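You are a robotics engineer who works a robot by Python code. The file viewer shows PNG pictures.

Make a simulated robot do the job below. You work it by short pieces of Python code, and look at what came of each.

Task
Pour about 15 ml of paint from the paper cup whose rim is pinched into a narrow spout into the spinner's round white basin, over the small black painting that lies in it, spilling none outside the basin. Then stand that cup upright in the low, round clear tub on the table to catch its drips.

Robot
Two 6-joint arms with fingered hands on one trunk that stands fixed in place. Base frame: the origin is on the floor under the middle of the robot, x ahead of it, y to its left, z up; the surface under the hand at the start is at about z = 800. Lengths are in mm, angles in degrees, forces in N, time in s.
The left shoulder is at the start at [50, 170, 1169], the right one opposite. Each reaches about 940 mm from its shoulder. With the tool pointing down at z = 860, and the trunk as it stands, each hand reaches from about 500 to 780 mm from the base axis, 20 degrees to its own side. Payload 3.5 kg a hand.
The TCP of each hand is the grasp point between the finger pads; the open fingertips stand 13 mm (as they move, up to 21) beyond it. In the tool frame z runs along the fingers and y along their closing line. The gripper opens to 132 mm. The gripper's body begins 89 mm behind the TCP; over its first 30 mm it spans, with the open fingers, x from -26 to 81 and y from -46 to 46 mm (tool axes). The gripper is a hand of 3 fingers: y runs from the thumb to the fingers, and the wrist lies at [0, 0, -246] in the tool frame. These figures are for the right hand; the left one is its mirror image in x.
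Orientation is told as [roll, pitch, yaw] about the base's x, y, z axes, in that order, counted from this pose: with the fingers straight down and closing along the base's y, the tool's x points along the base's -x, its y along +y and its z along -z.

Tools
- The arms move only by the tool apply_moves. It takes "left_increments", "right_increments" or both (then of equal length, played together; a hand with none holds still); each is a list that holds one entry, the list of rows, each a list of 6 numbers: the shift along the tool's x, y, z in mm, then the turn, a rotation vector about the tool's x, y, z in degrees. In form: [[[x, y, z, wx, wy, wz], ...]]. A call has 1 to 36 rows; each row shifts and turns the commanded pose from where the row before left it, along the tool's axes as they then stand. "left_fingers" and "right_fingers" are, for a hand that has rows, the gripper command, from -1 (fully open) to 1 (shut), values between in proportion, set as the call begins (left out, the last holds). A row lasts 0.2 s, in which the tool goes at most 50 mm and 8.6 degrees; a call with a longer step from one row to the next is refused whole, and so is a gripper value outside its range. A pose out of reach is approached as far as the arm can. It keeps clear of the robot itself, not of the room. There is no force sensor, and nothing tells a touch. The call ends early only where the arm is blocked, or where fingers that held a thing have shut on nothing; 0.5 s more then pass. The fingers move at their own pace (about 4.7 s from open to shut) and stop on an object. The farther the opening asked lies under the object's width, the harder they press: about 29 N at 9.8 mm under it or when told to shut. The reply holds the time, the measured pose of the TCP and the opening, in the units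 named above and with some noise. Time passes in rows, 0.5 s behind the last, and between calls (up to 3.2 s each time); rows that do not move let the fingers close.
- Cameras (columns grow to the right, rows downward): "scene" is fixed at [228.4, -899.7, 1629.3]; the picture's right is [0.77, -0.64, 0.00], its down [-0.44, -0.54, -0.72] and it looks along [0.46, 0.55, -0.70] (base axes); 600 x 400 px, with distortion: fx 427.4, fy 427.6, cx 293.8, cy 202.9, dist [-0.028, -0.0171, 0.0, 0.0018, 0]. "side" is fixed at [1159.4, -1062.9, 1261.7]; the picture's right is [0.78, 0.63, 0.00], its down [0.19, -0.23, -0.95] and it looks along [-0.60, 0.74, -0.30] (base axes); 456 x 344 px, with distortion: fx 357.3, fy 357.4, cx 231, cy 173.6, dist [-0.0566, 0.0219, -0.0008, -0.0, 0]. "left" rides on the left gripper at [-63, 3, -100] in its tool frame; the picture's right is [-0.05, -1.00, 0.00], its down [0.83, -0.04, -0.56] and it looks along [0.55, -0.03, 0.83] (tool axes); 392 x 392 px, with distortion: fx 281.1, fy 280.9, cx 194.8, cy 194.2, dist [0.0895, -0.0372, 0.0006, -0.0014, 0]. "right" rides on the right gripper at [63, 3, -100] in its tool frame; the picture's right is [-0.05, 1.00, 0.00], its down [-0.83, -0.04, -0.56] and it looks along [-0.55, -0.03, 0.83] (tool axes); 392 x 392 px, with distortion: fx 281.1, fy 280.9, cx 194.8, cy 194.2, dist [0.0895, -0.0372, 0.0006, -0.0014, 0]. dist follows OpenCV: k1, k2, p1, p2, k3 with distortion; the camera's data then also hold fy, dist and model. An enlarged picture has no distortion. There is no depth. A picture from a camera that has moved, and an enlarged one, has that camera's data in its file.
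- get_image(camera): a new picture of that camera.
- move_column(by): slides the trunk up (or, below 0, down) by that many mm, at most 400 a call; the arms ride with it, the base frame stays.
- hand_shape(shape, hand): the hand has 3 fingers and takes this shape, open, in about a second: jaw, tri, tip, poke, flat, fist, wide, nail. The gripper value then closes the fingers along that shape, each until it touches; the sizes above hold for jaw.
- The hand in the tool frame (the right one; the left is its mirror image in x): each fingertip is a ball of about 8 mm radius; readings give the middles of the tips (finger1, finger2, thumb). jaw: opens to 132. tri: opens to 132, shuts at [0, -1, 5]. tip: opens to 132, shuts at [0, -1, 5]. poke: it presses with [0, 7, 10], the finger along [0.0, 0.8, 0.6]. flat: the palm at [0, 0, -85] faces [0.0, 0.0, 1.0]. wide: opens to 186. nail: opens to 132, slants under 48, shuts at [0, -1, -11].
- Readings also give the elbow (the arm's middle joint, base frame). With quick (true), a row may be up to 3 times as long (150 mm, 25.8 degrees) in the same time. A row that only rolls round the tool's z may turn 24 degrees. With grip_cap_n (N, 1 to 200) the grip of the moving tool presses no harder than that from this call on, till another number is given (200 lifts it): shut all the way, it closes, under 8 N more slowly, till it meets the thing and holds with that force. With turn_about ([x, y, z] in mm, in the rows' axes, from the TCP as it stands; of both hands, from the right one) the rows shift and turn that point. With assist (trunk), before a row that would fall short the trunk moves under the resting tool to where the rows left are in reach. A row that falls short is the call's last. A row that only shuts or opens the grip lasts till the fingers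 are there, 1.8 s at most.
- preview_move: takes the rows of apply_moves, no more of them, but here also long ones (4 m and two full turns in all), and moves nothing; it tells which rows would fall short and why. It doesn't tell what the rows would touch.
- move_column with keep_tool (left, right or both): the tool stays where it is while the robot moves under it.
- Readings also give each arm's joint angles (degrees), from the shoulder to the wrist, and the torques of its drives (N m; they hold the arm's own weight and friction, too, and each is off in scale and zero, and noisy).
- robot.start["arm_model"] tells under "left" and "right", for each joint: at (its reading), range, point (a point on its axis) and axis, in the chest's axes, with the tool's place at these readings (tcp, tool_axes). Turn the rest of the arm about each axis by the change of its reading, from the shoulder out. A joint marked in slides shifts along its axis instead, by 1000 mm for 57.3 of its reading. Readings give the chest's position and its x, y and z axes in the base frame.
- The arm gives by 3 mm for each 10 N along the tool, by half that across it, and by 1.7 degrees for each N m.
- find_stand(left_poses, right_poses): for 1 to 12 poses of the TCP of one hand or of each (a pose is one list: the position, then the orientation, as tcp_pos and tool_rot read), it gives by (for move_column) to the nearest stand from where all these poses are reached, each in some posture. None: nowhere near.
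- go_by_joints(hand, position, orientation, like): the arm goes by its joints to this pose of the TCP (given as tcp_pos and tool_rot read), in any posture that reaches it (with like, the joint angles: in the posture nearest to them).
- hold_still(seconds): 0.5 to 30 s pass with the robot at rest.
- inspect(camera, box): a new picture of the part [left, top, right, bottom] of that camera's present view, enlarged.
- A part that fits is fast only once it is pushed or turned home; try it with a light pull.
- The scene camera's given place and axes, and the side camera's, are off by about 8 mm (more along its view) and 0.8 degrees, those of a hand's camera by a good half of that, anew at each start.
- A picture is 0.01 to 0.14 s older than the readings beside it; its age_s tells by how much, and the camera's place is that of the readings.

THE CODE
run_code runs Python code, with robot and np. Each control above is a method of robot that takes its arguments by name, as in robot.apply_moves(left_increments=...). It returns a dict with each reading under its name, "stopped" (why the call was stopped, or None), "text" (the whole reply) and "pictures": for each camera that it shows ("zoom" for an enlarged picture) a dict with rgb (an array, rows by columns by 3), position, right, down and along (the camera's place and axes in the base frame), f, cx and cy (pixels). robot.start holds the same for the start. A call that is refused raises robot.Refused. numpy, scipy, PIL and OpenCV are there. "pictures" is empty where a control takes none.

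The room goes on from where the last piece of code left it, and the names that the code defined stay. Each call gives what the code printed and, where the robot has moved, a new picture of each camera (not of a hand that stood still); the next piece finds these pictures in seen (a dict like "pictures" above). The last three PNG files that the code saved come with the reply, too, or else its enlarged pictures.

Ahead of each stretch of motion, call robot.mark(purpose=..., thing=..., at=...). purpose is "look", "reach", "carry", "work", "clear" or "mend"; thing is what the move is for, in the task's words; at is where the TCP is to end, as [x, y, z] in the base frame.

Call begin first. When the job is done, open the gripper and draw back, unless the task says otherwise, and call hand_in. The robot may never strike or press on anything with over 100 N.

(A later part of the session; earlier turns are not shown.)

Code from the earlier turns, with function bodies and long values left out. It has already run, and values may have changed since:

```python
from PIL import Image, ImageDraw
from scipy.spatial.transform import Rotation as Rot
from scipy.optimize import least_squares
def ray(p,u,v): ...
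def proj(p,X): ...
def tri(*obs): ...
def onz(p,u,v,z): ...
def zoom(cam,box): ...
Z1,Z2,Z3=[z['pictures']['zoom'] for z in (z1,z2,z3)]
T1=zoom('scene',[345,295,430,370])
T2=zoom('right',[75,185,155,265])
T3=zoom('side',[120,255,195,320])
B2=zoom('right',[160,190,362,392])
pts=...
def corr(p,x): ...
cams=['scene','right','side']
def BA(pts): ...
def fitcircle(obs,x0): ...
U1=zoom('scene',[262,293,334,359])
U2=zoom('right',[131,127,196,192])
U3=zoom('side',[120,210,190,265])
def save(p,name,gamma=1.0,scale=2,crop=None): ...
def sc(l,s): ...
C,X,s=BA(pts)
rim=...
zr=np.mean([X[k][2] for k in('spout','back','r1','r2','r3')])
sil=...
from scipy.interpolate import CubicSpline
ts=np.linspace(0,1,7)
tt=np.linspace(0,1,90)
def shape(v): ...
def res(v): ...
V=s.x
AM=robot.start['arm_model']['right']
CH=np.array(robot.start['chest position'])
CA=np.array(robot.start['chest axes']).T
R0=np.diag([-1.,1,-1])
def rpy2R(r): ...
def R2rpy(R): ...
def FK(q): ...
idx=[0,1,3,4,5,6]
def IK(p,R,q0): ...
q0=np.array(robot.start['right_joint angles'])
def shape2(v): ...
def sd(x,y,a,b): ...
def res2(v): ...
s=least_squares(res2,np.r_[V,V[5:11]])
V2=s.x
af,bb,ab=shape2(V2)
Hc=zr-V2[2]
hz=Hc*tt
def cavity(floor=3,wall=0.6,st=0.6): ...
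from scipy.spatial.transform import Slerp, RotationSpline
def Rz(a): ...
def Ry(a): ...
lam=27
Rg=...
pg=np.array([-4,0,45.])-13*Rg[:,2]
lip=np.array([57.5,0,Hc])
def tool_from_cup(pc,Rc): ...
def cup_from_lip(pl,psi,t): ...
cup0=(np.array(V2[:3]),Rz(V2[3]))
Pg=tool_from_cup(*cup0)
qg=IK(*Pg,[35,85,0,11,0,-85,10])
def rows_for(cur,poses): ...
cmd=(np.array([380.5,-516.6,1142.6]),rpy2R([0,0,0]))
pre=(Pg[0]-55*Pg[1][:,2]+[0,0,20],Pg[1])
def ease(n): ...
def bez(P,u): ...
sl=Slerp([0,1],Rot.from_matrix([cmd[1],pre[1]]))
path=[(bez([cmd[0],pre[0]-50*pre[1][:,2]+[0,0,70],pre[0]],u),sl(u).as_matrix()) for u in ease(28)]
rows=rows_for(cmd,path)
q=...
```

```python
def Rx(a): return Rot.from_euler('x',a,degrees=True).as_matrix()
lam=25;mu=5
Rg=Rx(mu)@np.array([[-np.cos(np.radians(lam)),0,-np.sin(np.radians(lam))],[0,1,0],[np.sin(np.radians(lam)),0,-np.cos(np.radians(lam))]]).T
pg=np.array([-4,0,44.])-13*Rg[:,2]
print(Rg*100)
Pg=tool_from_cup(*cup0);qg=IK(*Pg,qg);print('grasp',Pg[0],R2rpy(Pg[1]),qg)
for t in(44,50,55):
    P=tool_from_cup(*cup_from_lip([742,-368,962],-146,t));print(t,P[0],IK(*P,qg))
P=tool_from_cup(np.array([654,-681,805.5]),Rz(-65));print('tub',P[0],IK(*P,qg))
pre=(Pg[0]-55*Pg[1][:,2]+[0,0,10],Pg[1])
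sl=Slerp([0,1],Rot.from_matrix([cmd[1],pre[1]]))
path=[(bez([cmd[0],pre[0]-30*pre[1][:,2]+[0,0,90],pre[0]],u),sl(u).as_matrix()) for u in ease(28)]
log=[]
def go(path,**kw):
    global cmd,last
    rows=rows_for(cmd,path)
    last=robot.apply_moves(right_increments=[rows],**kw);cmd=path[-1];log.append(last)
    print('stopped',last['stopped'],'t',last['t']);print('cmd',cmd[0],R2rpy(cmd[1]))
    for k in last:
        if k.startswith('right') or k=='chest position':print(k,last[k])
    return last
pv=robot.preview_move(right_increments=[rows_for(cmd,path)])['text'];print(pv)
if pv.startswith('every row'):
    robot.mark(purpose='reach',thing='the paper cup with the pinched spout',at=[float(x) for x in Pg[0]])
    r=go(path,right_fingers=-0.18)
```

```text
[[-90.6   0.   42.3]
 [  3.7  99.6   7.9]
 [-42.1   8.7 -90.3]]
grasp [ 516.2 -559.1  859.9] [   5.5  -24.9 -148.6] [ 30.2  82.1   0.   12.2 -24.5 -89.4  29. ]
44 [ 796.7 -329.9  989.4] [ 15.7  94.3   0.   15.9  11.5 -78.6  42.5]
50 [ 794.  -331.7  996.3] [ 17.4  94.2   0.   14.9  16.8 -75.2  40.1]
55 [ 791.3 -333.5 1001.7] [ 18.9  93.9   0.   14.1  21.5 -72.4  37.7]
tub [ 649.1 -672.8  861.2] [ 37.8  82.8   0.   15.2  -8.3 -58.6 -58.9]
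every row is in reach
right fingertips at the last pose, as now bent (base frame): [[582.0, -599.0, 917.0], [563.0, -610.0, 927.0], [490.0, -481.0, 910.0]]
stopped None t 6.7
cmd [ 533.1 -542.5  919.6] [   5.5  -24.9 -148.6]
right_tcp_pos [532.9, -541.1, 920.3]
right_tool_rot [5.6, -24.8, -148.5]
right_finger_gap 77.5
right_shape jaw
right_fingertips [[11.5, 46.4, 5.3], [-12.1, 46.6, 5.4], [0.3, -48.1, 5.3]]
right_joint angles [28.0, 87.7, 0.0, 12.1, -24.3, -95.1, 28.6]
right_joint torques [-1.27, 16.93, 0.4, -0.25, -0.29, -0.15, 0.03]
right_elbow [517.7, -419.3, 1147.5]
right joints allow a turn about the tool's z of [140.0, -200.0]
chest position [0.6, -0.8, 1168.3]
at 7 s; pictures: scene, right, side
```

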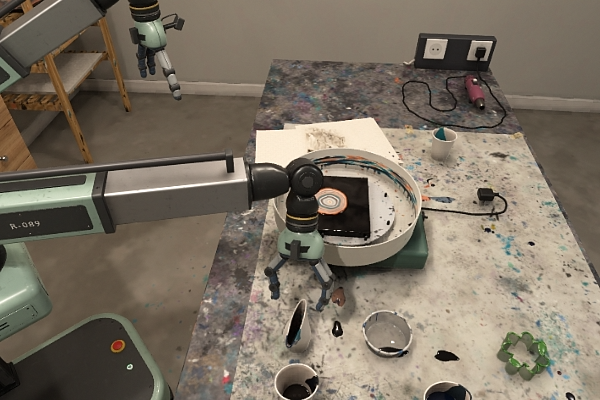

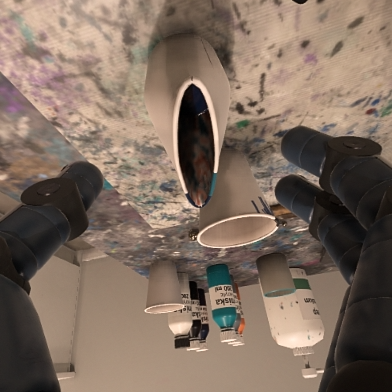

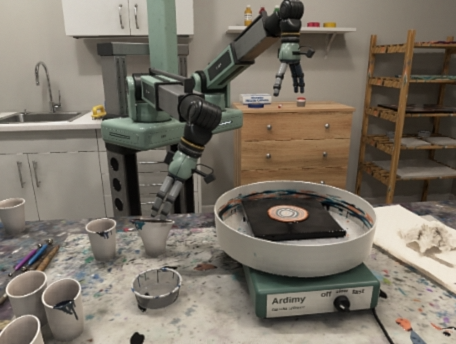

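```python
def pose(r): return np.array(r['right_tcp_pos']),rpy2R(r['right_tool_rot'])
Ppre=pose(last);tips_pre=np.array(last['right_fingertips'])
W1=zoom('scene',[255,255,355,325]);W2=zoom('right',[120,70,270,220]);W3=zoom('side',[125,185,200,260]);W2f=robot.get_image(camera='right')['pictures']['right']
def overlay(p,cam,name,P3=[],balls=[],gamma=0.6,scale=2,q=None):
    if q is None:q=corr(p,C[cam])
    im=save(p,name,gamma,scale);d=ImageDraw.Draw(im)
    if len(P3):
        for u,v in (proj(q,np.array(P3))+0.5)*scale-0.5: d.ellipse([u-1,v-1,u+1,v+1],fill=(255,0,0))
    for b in balls:
        u,v=(proj(q,b)[0]+0.5)*scale-0.5;rr=8*q['f']*scale/((b-q['position'])@q['along']);d.ellipse([u-rr,v-rr,u+rr,v+rr],outline=(0,255,0))
    im.save(name)
def ring(z,off=0,n=60):
    t=np.linspace(0,2*np.pi,n,endpoint=False);c=np.cos(t)
    return np.stack([(np.where(c>0,np.interp(z,hz,af),np.interp(z,hz,ab))+off)*c,(np.interp(z,hz,bb)+off)*np.sin(t),z+0*t],1)
def W(cp,P): return cp[0]+np.array(P)@cp[1].T
tw=W(Ppre,tips_pre);M=W(cup0,np.r_[ring(Hc,0.4),ring(19,-0.6),ring(0)])
overlay(W1,'scene','a.png',M,tw);overlay(W2,'right','b.png',M,scale=2.5);overlay(W3,'side','c.png',M,tw,scale=2.5)
```

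```text
at 7 s; pictures: a.png, b.png, c.png
```

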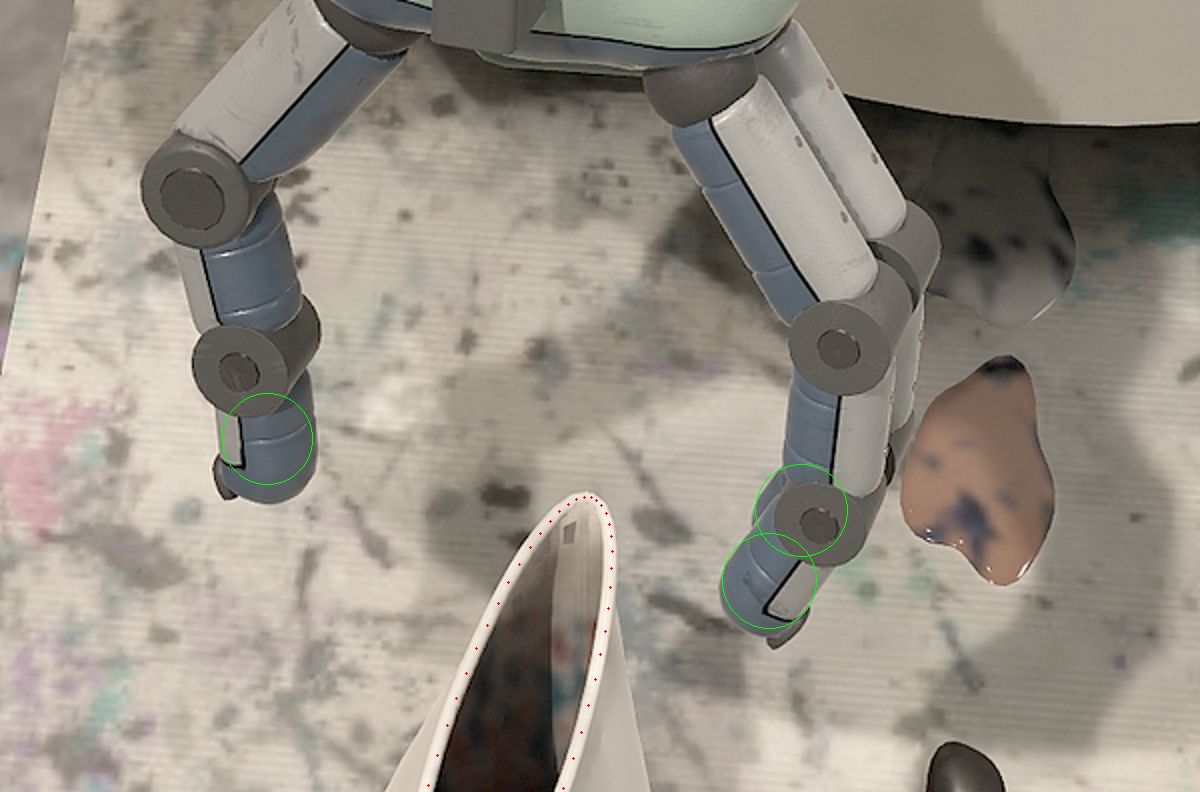

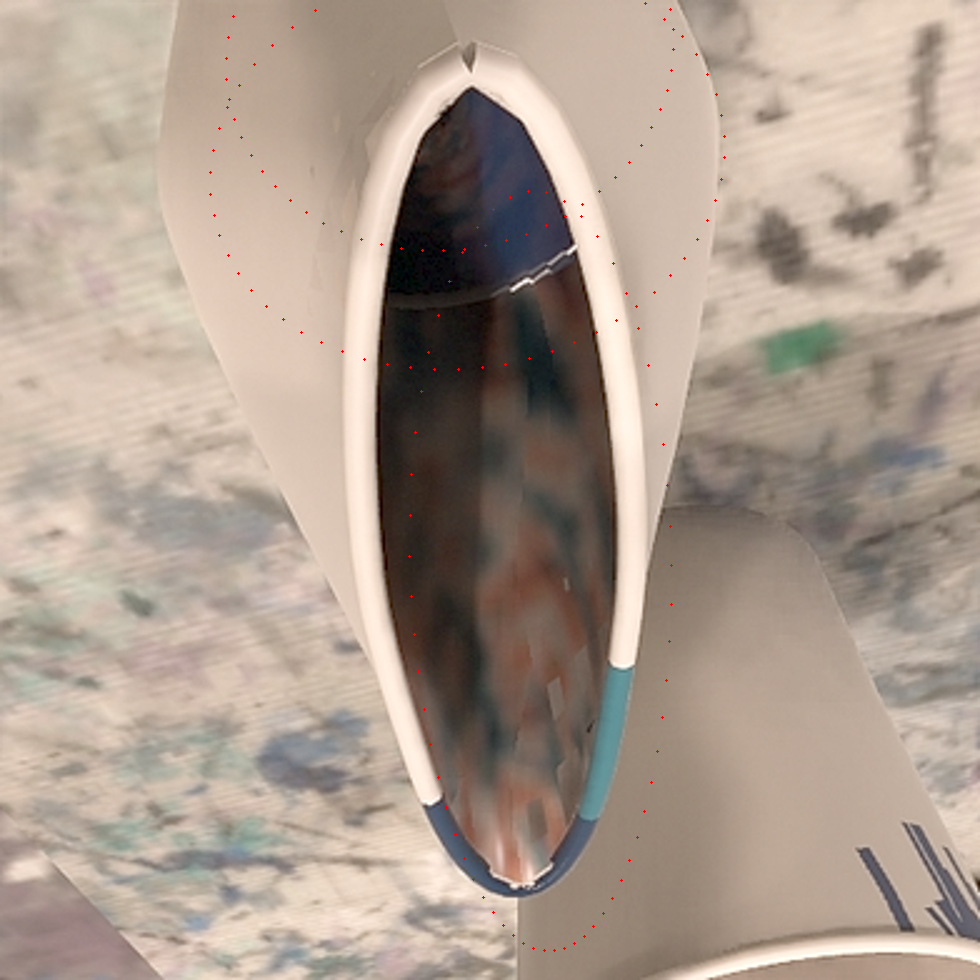

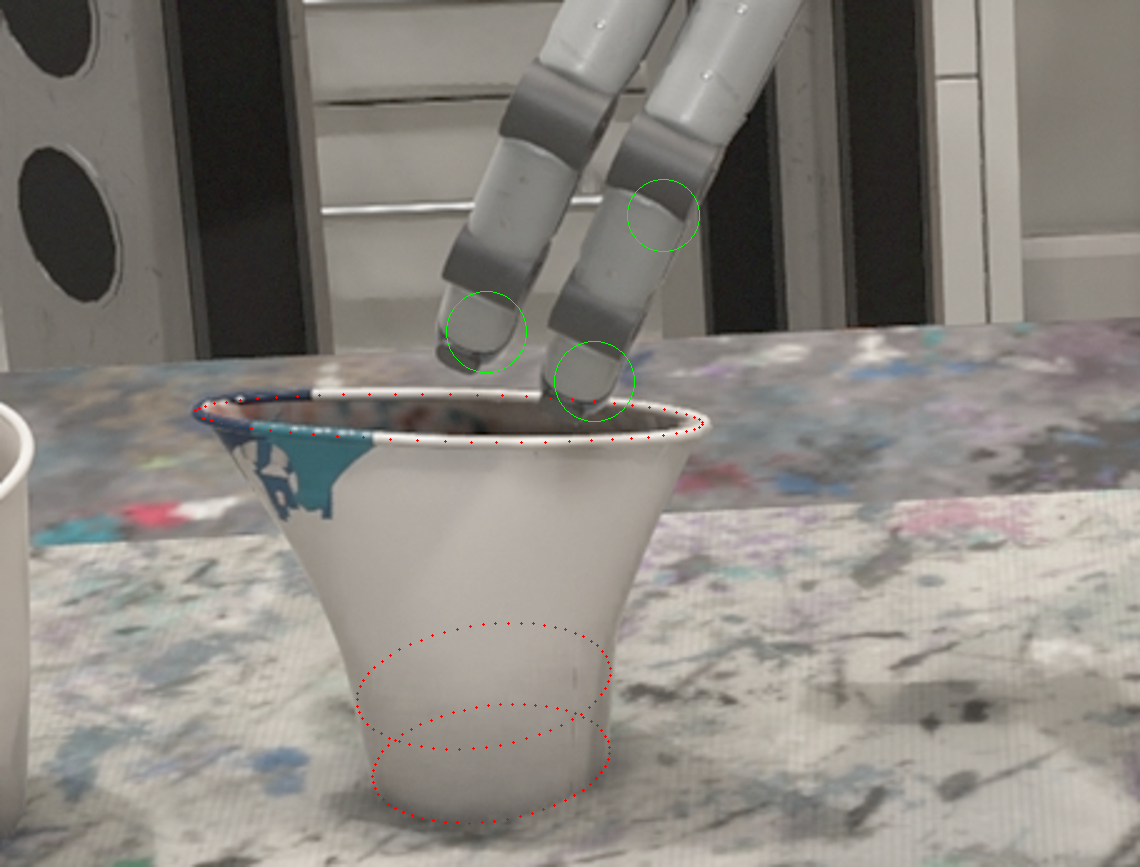

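```python
F1=zoom('right',[40,135,138,233]);F2=zoom('right',[255,115,353,213]);F3=zoom('right',[130,20,250,140])
save(F1,'a.png',0.5,2);save(F2,'b.png',0.5,2);save(F3,'c.png',0.8,2.5)
```

```text
at 7 s; pictures: a.png, b.png, c.png
```

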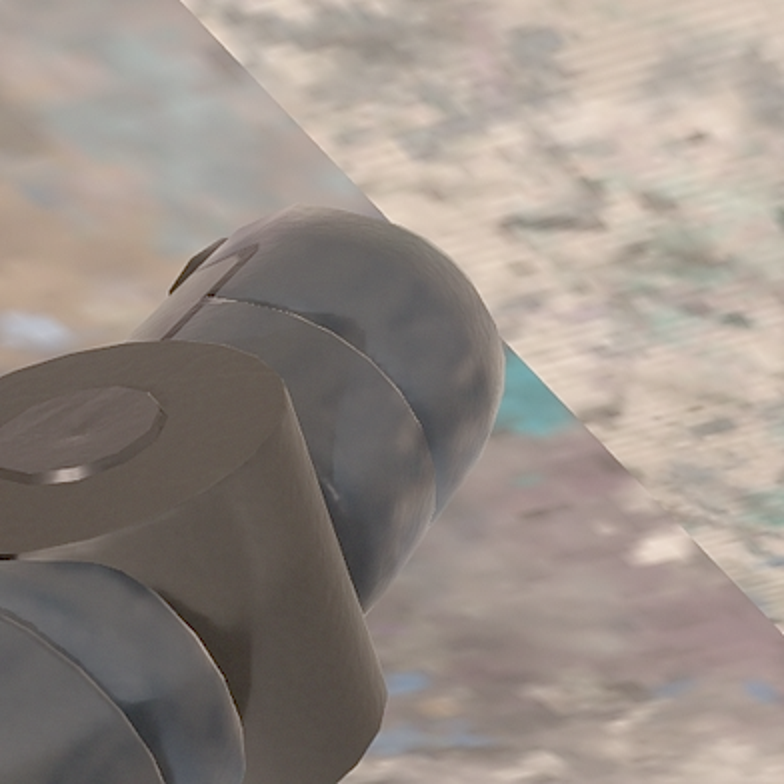

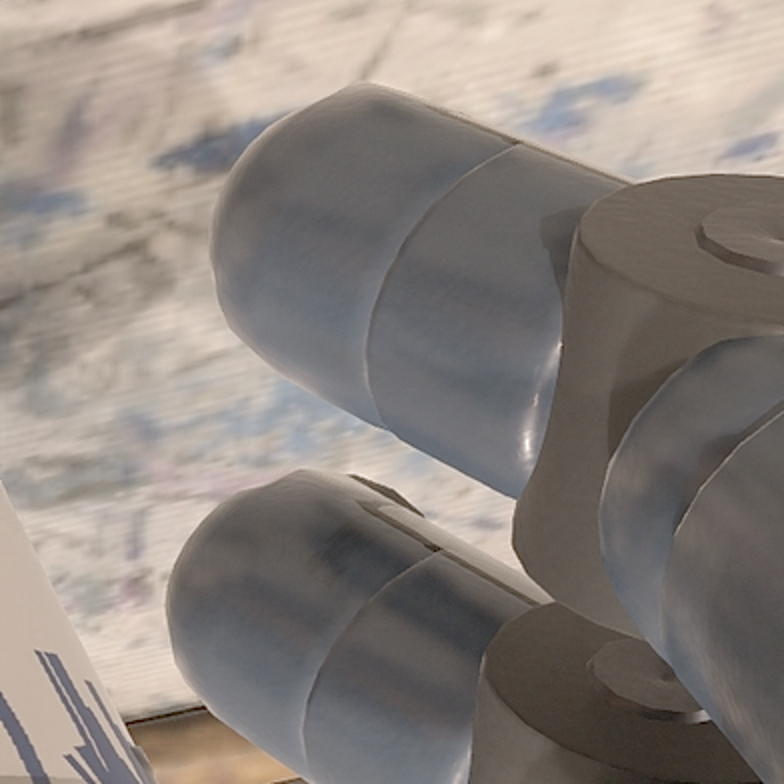

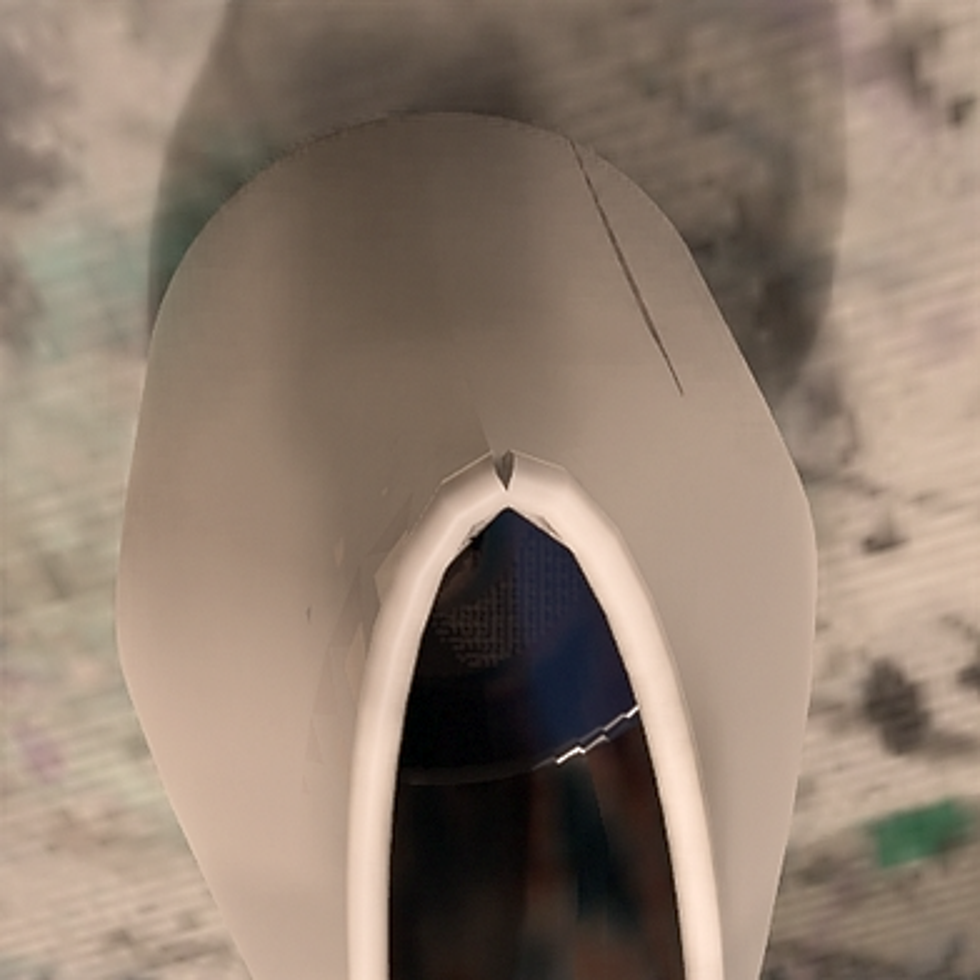

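```python
np.set_printoptions(precision=2)
for p in (Z2,T2,B2,U2,W2,W2f,F1,F2,F3):print(p['position'],p['along']*100)
def corr(p,x):
    q=dict(p);A=np.array([p['right'],p['down'],p['along']],float).T
    B=A@Rot.from_rotvec(np.radians(x[3:6])).as_matrix()
    q['position']=np.array(p['position'])+A@x[:3]
    q['right'],q['down'],q['along']=B.T
    return q
s1=lambda u,v,s:sc([(u,v)],s)[0]
pts['r1'].append(('right',W2,*s1(433,803,2.5)));pts['r2'].append(('right',W2,*s1(622,667,2.5)));pts['r3'].append(('right',W2,*s1(590,819,2.5)))
pts['back']=[('right',W2,*s1(470,65,2.5)),('right',F3,*s1(506,480,2.5)),('scene',U1,*s1(672,74,2)),('right',U2,*s1(868,968,2.5)),('side',U3,*s1(870,187,2.5))]
pts['spout']=[('right',W2,*s1(520,888,2.5)),('scene',U1,*s1(484,646,2)),('right',U2,*s1(98,146,2.5)),('side',U3,*s1(185,169,2.5))]
tipsT=np.array([[11.8,46.5,5.3],[-11.8,46.5,5.3],[0,-48,5.0]]);tw=W(Ppre,tipsT)
known=[(tw[2],'right',F1,*s1(350,368,2),4),(tw[0],'right',F2,*s1(372,245,2),4),(tw[1],'right',F2,*s1(315,617,2),4),
(tw[2],'scene',W1,*s1(270,455,2),3),(tw[1],'scene',W1,*s1(768,588,2),3),(tw[1],'side',W3,*s1(477,328,2.5),2),(tw[0],'side',W3,*s1(583,378,2.5),2)]
def BA(pts):
    names=list(pts)
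    X0=np.array([tri(*[o[1:] for o in pts[n]])[0] for n in names])
    def f(v):
        c={k:v[6*i:6*i+6] for i,k in enumerate(cams)};X=v[18:].reshape(-1,3);r=[]
        for n,x in zip(names,X):
            for cam,p,u,w in pts[n]:
                r+=list((proj(corr(p,c[cam]),x)[0]-[u,w])/(2 if cam=='right' else 1.2))
        for x,cam,p,u,w,sg in known: r+=list((proj(corr(p,c[cam]),x)[0]-[u,w])/sg)
        for k in cams:
            s=0.55 if k=='right' else 1
            r+=list(c[k][:3]/(np.array([5,5,8])*s))+list(c[k][3:]/(0.5*s))
        return np.array(r)
    s=least_squares(f,np.r_[np.zeros(18),X0.ravel()])
    return {k:s.x[6*i:6*i+6] for i,k in enumerate(cams)},dict(zip(names,s.x[18:].reshape(-1,3))),s
C,X,s=BA(pts);print(C);print(X);print(s.fun)
zr=np.mean([X[k][2] for k in('spout','back','r1','r2','r3')])
sil.append(('right',F3,sc([(440,112),(340,128),(250,180),(170,285),(140,400),(117,610),(135,720),(180,850),(230,965),(570,138),(660,210),(730,330),(800,485),(817,570),(808,720),(775,920)],2.5)))
sil.append(('right',W2,sc([(230,385),(300,520),(350,610),(690,400),(665,505)],2.5)))
rim.append(('right',W2,sc([(470,65),(400,150),(368,300),(362,450),(380,620),(433,803),(520,888),(590,819),(622,667),(631,480),(610,300),(560,140)],2.5)))
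s=least_squares(res2,V2);V2=s.x;print(zr,V2[:4],'\nfront',V2[4:11],'\nside',V2[11:17],'\nback',V2[18:],V2[17]);print(s.fun)
af,bb,ab=shape2(V2);Hc=zr-V2[2];hz=Hc*tt;cup0=(np.array(V2[:3]),Rz(V2[3]))
def hitwall(q,u,w,cp,wall=0.6):
    o,d=ray(q,u,w);o=cp[1].T@(o-cp[0]);d=cp[1].T@d
    z=np.linspace(Hc,0,3000);P=o+np.outer((z-o[2])/d[2],d)
    A=np.where(P[:,0]>0,np.interp(z,hz,af),np.interp(z,hz,ab))-wall;B=np.interp(z,hz,bb)-wall
    i=np.where(np.hypot(P[:,0]/A,P[:,1]/B)<1)[0];return P[i.max()] if len(i) else P[0]*np.nan
lev=[('scene',U1,sc([(505,408),(540,394),(580,391),(625,399)],2)),('right',U2,sc([(323,300),(330,370),(360,440),(430,497),(500,537),(590,549)],2.5)),('right',W2,sc([(395,308),(450,308),(515,292),(575,252)],2.5))]
for cam,p,uv in lev: print(cam,np.array([hitwall(corr(p,C[cam]),u,w,cup0) for u,w in uv]).T)
print('tub rim',fitcircle([('scene',T1,[(178,157),(370,298),(341,96),(280,84),(424,205),(300,306),(195,250)]),('right',T2,[(285,145),(62,184),(257,290),(170,100),(320,215),(200,295)]),('side',T3,[(262,74),(100,185),(341,163),(222,223),(150,95)])],[600,-680,840,50])[0])
print('tub bot',fitcircle([('scene',T1,[(280,141),(393,240),(300,333),(200,275),(200,175),(360,178)]),('right',T2,[(200,64),(102,125),(205,227),(316,160),(130,190),(280,90)]),('side',T3,[(220,153),(200,289),(330,240),(125,262)])],[600,-680,800,50])[0])
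```

```text
[ 316.3 -513.  1242.3] [ 55.42  -3.06 -83.19]
[ 316.3 -513.  1242.3] [ 55.42  -3.06 -83.19]
[ 316.3 -513.  1242.3] [ 55.42  -3.06 -83.19]
[ 316.3 -513.  1242.3] [ 55.42  -3.06 -83.19]
[ 612.9 -482.2  984.5] [-69.82 -48.97 -52.22]
[ 612.9 -482.2  984.5] [-69.82 -48.97 -52.22]
[ 612.9 -482.2  984.5] [-69.82 -48.97 -52.22]
[ 612.9 -482.2  984.5] [-69.82 -48.97 -52.22]
[ 612.9 -482.2  984.5] [-69.82 -48.97 -52.22]
{'scene': array([ -3.68,   1.5 , -18.42,   0.43,  -0.04,  -0.02]), 'right': array([ 3.39,  1.76, -3.27, -0.32, -0.02,  0.14]), 'side': array([ 2.55,  0.48, -6.19, -0.23,  0.02,  0.57])}
{'spout': array([ 461.46, -595.35,  884.21]), 'back': array([ 554.42, -533.05,  883.86]), 'tb1': array([ 632.04, -639.18,  835.43]), 'tb2': array([ 643.85, -728.03,  837.46]), 'tb3': array([ 703.84, -662.76,  836.76]), 'pc': array([ 776.44, -370.56,  910.91]), 'c1': array([ 778.26, -505.19,  909.4 ]), 'c2': array([ 920.76, -364.62,  906.5 ]), 'c3': array([ 778.55, -223.76,  904.65]), 'r1': array([ 475.04, -575.17,  884.68]), 'r2': array([ 503.42, -580.8 ,  884.63]), 'r3': array([ 478.68, -593.37,  884.94])}
[ 0.65 -0.02  0.06 -0.09  1.04 -0.08 -0.83 -0.04 -0.33  0.28 -0.5   0.4   0.22 -0.48 -1.06  0.49  0.66  1.23  0.25  0.44  0.58  0.16  0.02 -0.24
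 -0.24 -0.42 -1.21 -0.46  0.37  0.2   0.34 -0.31  0.93 -0.19 -0.6   0.07  0.36 -0.73  0.48 -0.44 -0.68  0.5  -0.65  1.07 -1.63  0.4   1.44 -0.81
  0.18 -0.55 -0.02 -0.55 -0.24  0.15  0.    0.11  0.08 -0.11 -0.1   0.16  0.07  0.51 -0.44 -0.17 -0.31 -0.37 -0.33  0.46 -0.13 -0.01  0.64 -0.36
  0.52 -0.09 -0.27  0.42 -0.11  0.24  0.37 -0.33  0.24 -0.21 -0.38 -0.66  0.96 -0.48  0.12  0.13  0.38 -0.79  0.08  0.14 -0.46 -0.23 -0.48 -0.33
 -0.74  0.3  -2.3   0.86 -0.08 -0.05  1.23  0.64 -0.74 -1.18 -0.08  0.5   0.51  0.1  -0.77 -0.45  0.03  1.15]
884.464279101785 [ 510.47 -562.63  801.05 -146.33] 
front [25.82 27.51 29.42 33.18 40.56 49.11 58.62] 
side [27.93 29.12 27.31 22.9  16.9  11.12] 
back [26.89 29.02 33.29 38.86 45.6  52.42] 0.5194395241090496
[ 0.17 -0.11 -0.08 -0.6   0.63  0.22 -0.06  0.29  0.37  0.68  0.7   0.5   0.03  0.43  0.24 -0.16 -0.16 -0.03 -0.05 -0.09 -0.62 -1.15 -0.91 -0.46
 -0.3  -0.35 -0.08 -0.11  0.22  0.24 -0.44  0.1  -0.28 -0.03 -0.01  0.09  0.08  0.02 -0.68 -0.06  0.03  0.51  0.11  0.16  0.08  0.21  0.01 -0.11
  0.11  0.39  0.32  0.29  0.43  0.43  0.52  0.7   1.12 -0.05 -0.55 -0.56 -0.42 -0.33 -0.76 -0.12 -0.22 -0.27 -0.38 -0.1   0.23 -0.42 -0.51  0.09
  0.03 -0.04  0.1   0.08  0.03 -0.05  0.02 -0.06  0.36  0.1   0.15  0.04 -0.05  0.07  0.1  -0.12 -0.58  0.1   0.32  0.59  0.58  0.12 -0.04  0.
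  0.01  0.03 -0.71  0.22 -0.21 -0.08 -0.05  0.2   0.16  0.18 -0.25 -0.02 -0.21  0.04  0.1   0.18  0.11 -0.08 -0.01 -0.11  0.26]
scene [[-18.08 -22.41 -25.39 -26.62]
 [-20.59 -15.33  -8.71  -0.62]
 [ 18.3   18.58  17.97  17.19]]
right [[ 18.17  11.77   3.72  -6.81 -14.87 -22.01]
 [ 20.79  25.27  27.83  26.97  23.38  16.18]
 [ 17.5   18.64  19.67  17.94  19.33  19.55]]
right [[26.82 27.66 26.53 22.94]
 [-6.79 -0.21  7.74 15.26]
 [19.94 20.11 19.86 18.16]]
tub rim [ 657.84 -680.52  835.67   49.25]
tub bot [ 657.97 -680.83  802.31   42.86]
at 7 s; pictures: none, as the robot has not moved
```

```python
np.set_printoptions(precision=1)
pg=np.array([-4,-0.7,44.])-5.2*Rg[:,2];lip=np.array([af[-1],0,Hc])
Pg=tool_from_cup(*cup0);cmd=(Ppre[0],cmd[1])
def line(A,B,n):
    sl=Slerp([0,1],Rot.from_matrix([A[1],B[1]]));return [(A[0]+(B[0]-A[0])*u,sl(u).as_matrix()) for u in ease(n)]
robot.mark(purpose='reach',thing='the paper cup with the pinched spout',at=[float(x) for x in Pg[0]])
r=go(line(cmd,Pg,8));Pg_m=pose(r);tw=W(Pg_m,r['right_fingertips'])
G1=zoom('scene',[248,290,348,360]);G2=zoom('right',[90,100,300,310]);G3=zoom('side',[118,200,193,265])
M=W(cup0,np.r_[ring(Hc,0.4),ring(0)])
overlay(G1,'scene','a.png',M,tw);overlay(G2,'right','b.png',M,scale=2.5);overlay(G3,'side','c.png',M,tw,scale=2.5)
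```

```text
stopped None t 8.6
cmd [ 515.  -558.3  849.7] [   5.5  -24.9 -148.7]
right_tcp_pos [516.2, -560.1, 848.9]
right_tool_rot [5.6, -24.8, -148.5]
right_finger_gap 77.5
right_shape jaw
right_fingertips [[11.5, 46.4, 5.3], [-12.1, 46.6, 5.4], [0.3, -48.1, 5.3]]
right_joint angles [30.2, 81.3, 0.0, 12.2, -24.5, -88.5, 29.2]
right_joint torques [-0.79, 15.93, 0.55, -3.26, -0.28, 0.03, -0.03]
right_elbow [505.6, -437.2, 1089.1]
right joints allow a turn about the tool's z of [140.0, -200.0]
chest position [0.6, -0.8, 1168.3]
at 9 s; pictures: scene, right, side, a.png, b.png, c.png
```

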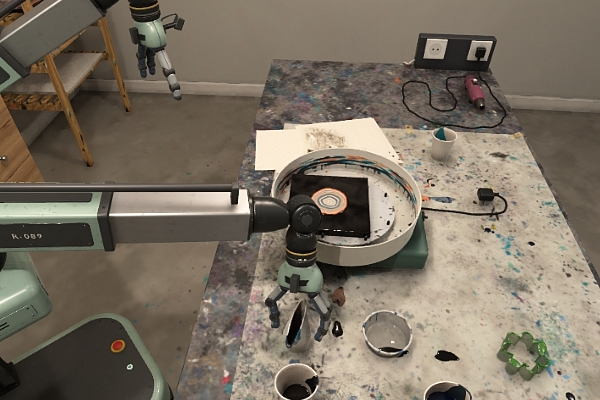

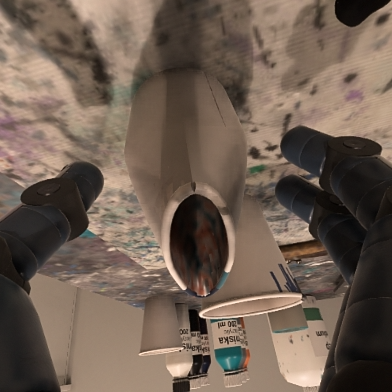

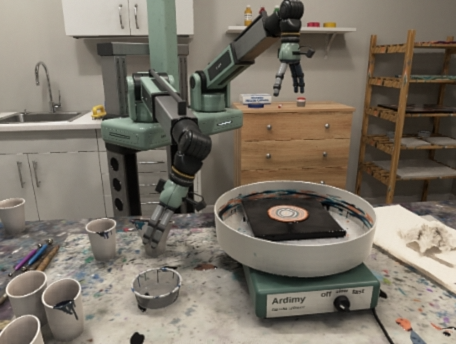

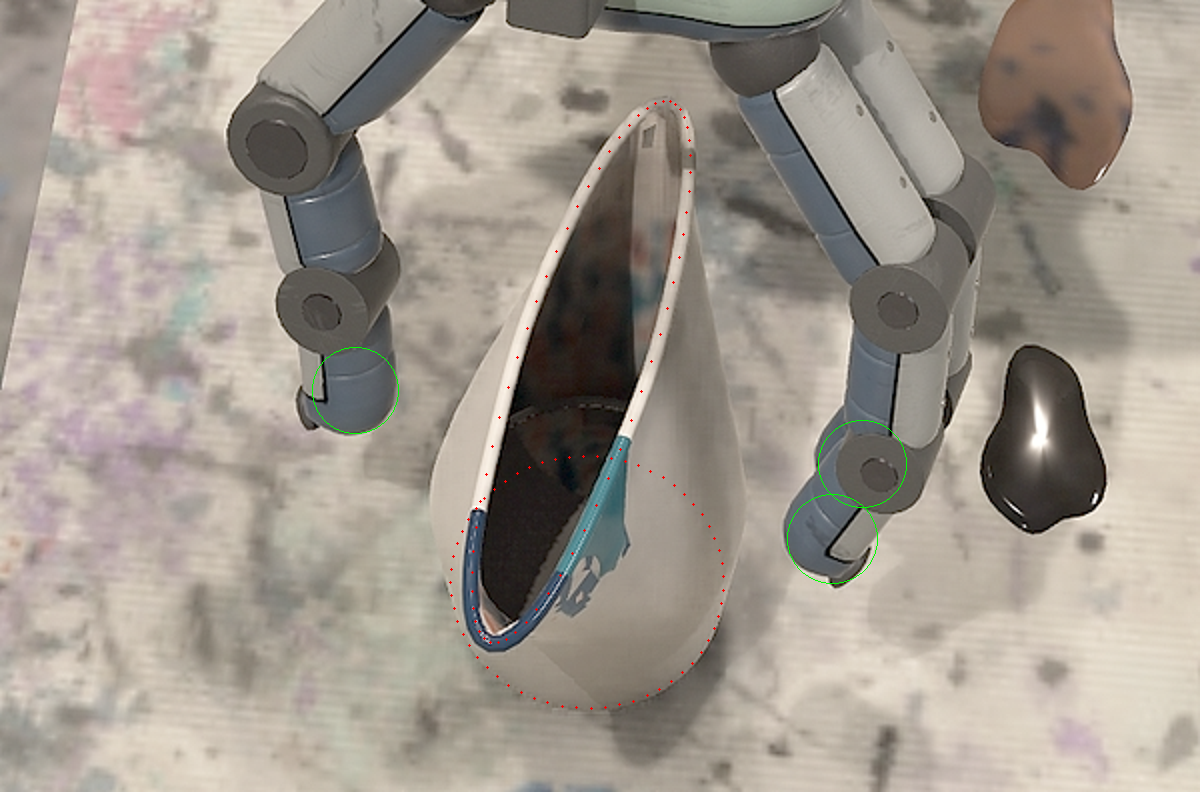

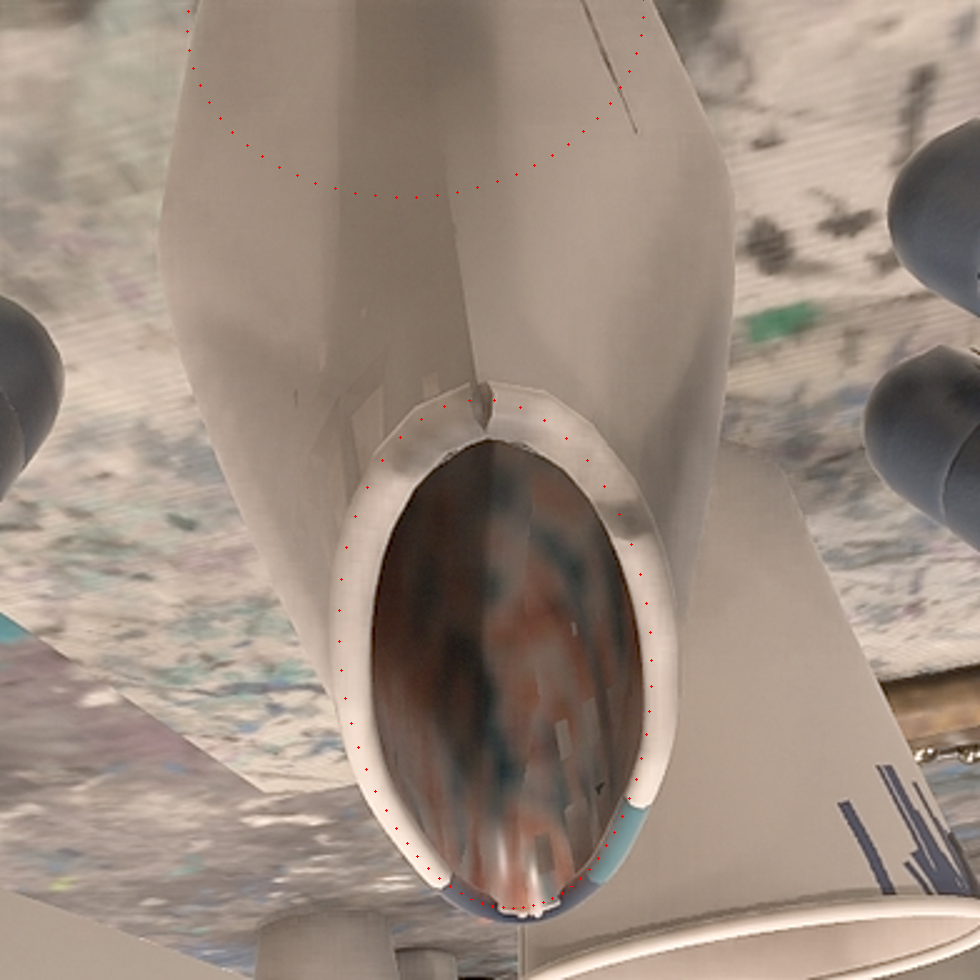

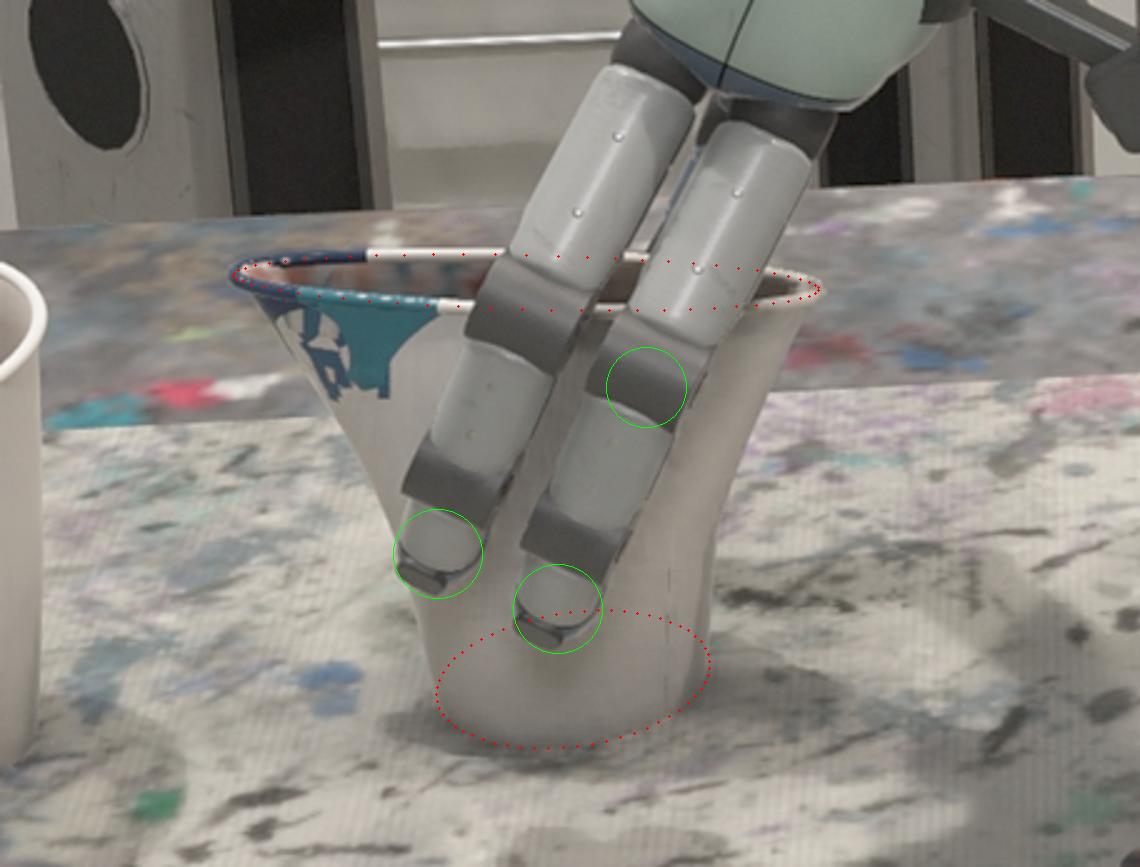

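```python
Gfull=robot.get_image(camera='right')['pictures']['right']
tgt=(cmd[0]-1.6*cmd[1][:,1],cmd[1])
r=go(line(cmd,tgt,2)+[tgt]*8,right_fingers=1,grip_cap_n=7)
Pc_m=pose(r);tw=W(Pc_m,r['right_fingertips'])
K1=zoom('scene',[248,290,348,360]);K2=zoom('right',[90,100,300,310]);K3=zoom('side',[118,200,193,265])
overlay(K1,'scene','a.png',M,tw);overlay(K2,'right','b.png',M,scale=2.5);overlay(K3,'side','c.png',M,tw,scale=2.5)
```

```text
stopped None t 12.5
cmd [ 514.1 -556.9  849.6] [   5.5  -24.9 -148.7]
right_tcp_pos [514.8, -557.9, 849.7]
right_tool_rot [5.6, -24.7, -148.5]
right_finger_gap 28.1
right_shape jaw
right_fingertips [[12.0, 20.8, 5.4], [-12.0, 22.3, 4.7], [0.3, -22.1, 4.1]]
right_joint angles [30.1, 81.2, 0.0, 12.1, -24.4, -88.4, 29.4]
right_joint torques [-0.94, 16.58, 0.53, -2.86, -0.33, -0.1, -0.02]
right_elbow [501.9, -431.9, 1087.8]
right joints allow a turn about the tool's z of [140.0, -200.0]
chest position [0.6, -0.8, 1168.3]
at 13 s; pictures: scene, right, side, a.png, b.png, c.png
```

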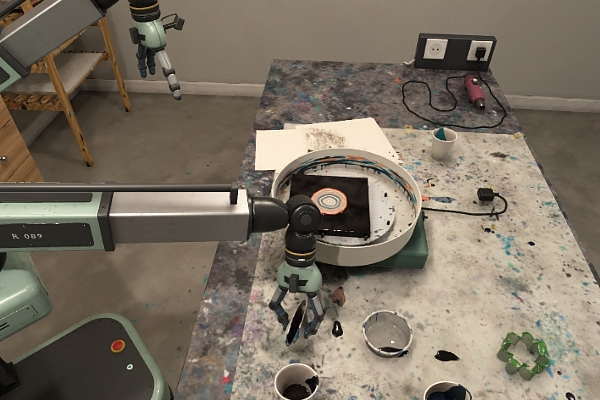

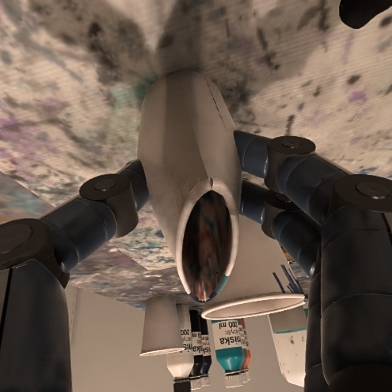

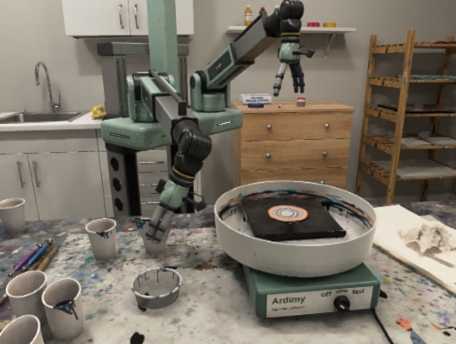

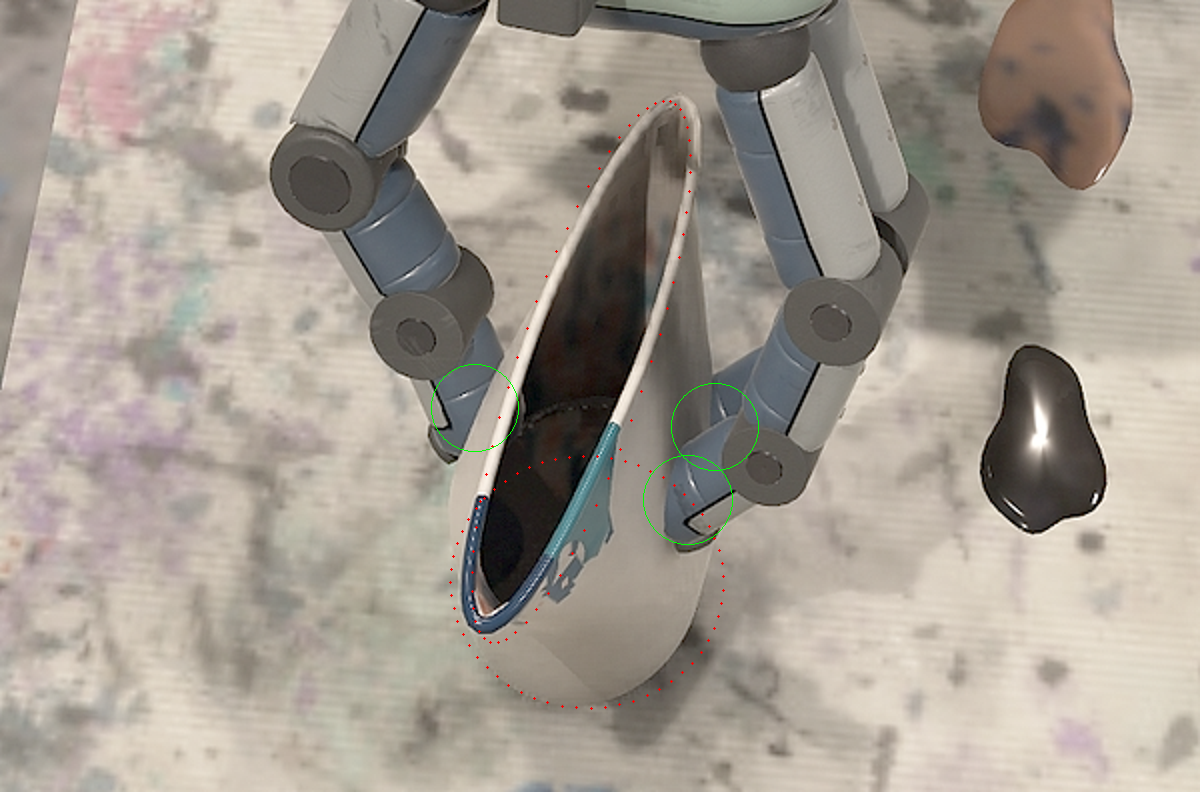

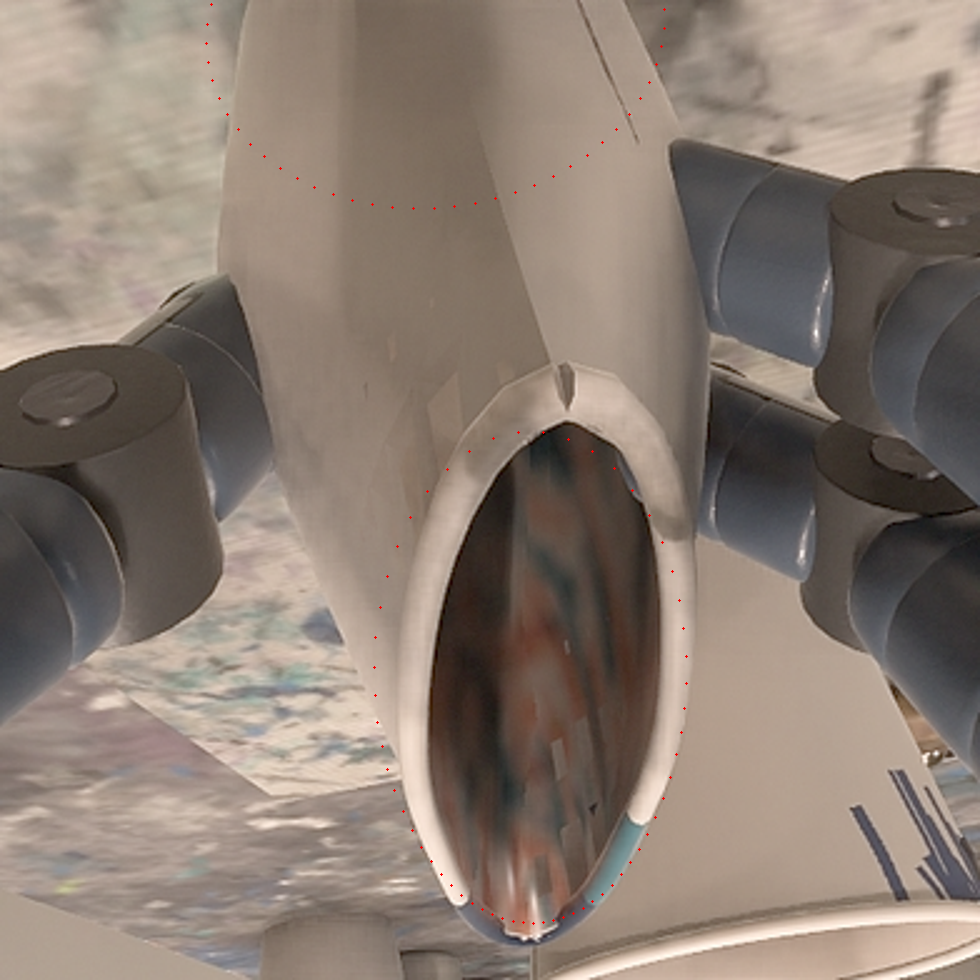

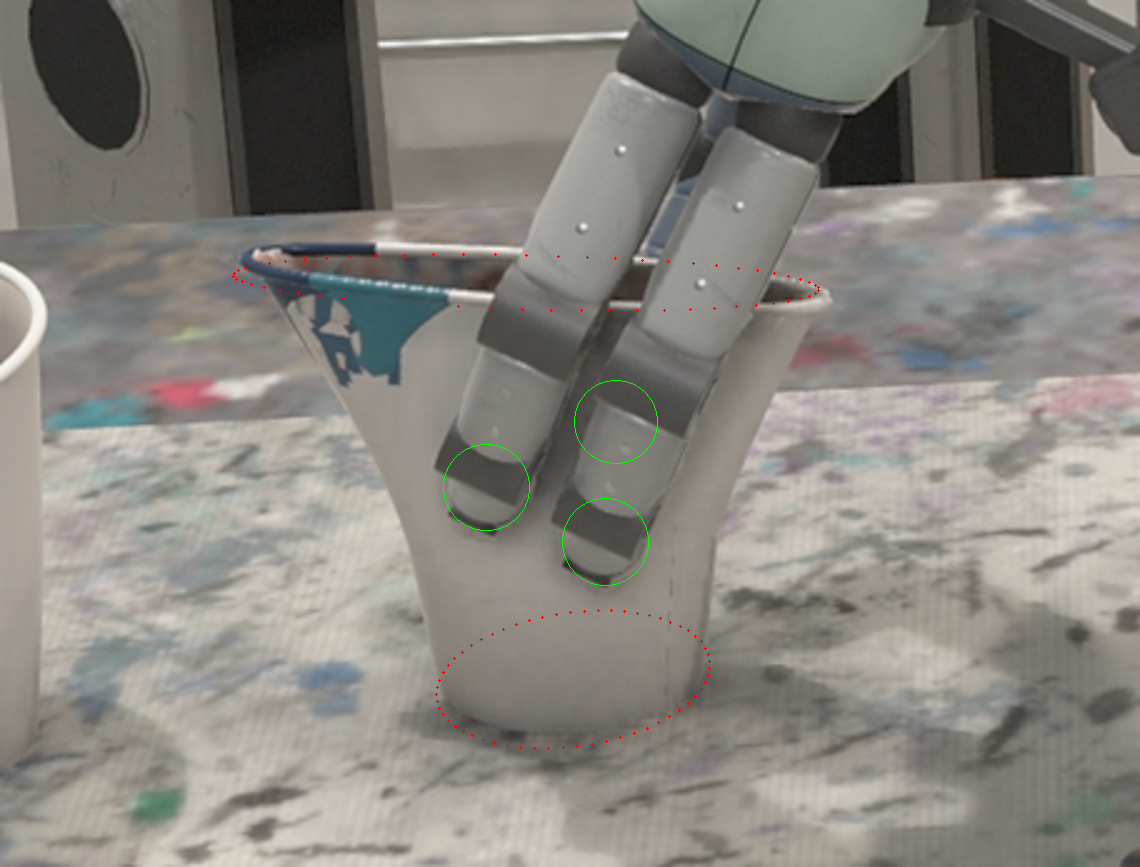

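```python
robot.mark(purpose='mend',thing='the paper cup with the pinched spout (ease the grip)',at=[float(x) for x in cmd[0]])
r=go([cmd]*3,right_fingers=1,grip_cap_n=2.5);print(r['text'])
Pc_m=pose(r);tw=W(Pc_m,r['right_fingertips'])
K1=zoom('scene',[248,290,348,360]);K2=zoom('right',[90,100,300,310]);K3=zoom('side',[118,200,193,265])
overlay(K1,'scene','a.png',M,tw);overlay(K2,'right','b.png',M,scale=2.5);overlay(K3,'side','c.png',M,tw,scale=2.5)
```

```text
stopped None t 13.6
cmd [ 514.1 -556.9  849.6] [   5.5  -24.9 -148.7]
right_tcp_pos [514.8, -557.9, 849.7]
right_tool_rot [5.6, -24.7, -148.5]
right_finger_gap 29.0
right_shape jaw
right_fingertips [[11.7, 22.8, 5.3], [-12.2, 22.2, 4.9], [0.3, -22.1, 4.1]]
right_joint angles [30.1, 81.2, 0.0, 12.1, -24.4, -88.4, 29.4]
right_joint torques [-0.95, 16.43, 0.55, -2.97, -0.3, -0.08, -0.02]
right_elbow [501.9, -431.9, 1087.8]
right joints allow a turn about the tool's z of [140.0, -200.0]
chest position [0.6, -0.8, 1168.3]
t: 13.6
left_tcp_pos: [559.5, -12.4, 1165.8]
left_tool_rot: [0.1, 0.0, 0.0]
left_finger_gap: 132.0
left_shape: jaw
left_fingertips: [[-12.2, 74.0, 5.1], [11.8, 74.6, 5.2], [0.2, -75.7, 4.2]]
left_joint angles: [-19.6, 114.2, 0.0, 9.9, 0.0, -114.2, 109.6]
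left_joint torques: [-0.47, 11.5, -1.02, 9.52, -0.15, 0.08, 0.13]
left_elbow: [471.0, 20.4, 1370.7]
right_tcp_pos: [514.8, -557.9, 849.7]
right_tool_rot: [5.6, -24.7, -148.5]
right_finger_gap: 29.0
right_shape: jaw
right_fingertips: [[11.7, 22.8, 5.3], [-12.2, 22.2, 4.9], [0.3, -22.1, 4.1]]
right_joint angles: [30.1, 81.2, 0.0, 12.1, -24.4, -88.4, 29.4]
right_joint torques: [-0.95, 16.43, 0.55, -2.97, -0.3, -0.08, -0.02]
right_elbow: [501.9, -431.9, 1087.8]
right joints allow a turn about the tool's z of: [140.0, -200.0]
trunk travel left (down, up): [-654.0, 56.0]
chest position: [0.6, -0.8, 1168.3]
chest axes: [[1.0, 0.0, -0.0002], [0.0, 1.0, 0.0006], [0.0002, -0.0006, 1.0]]
at 14 s; pictures: scene, side, a.png, b.png, c.png
```

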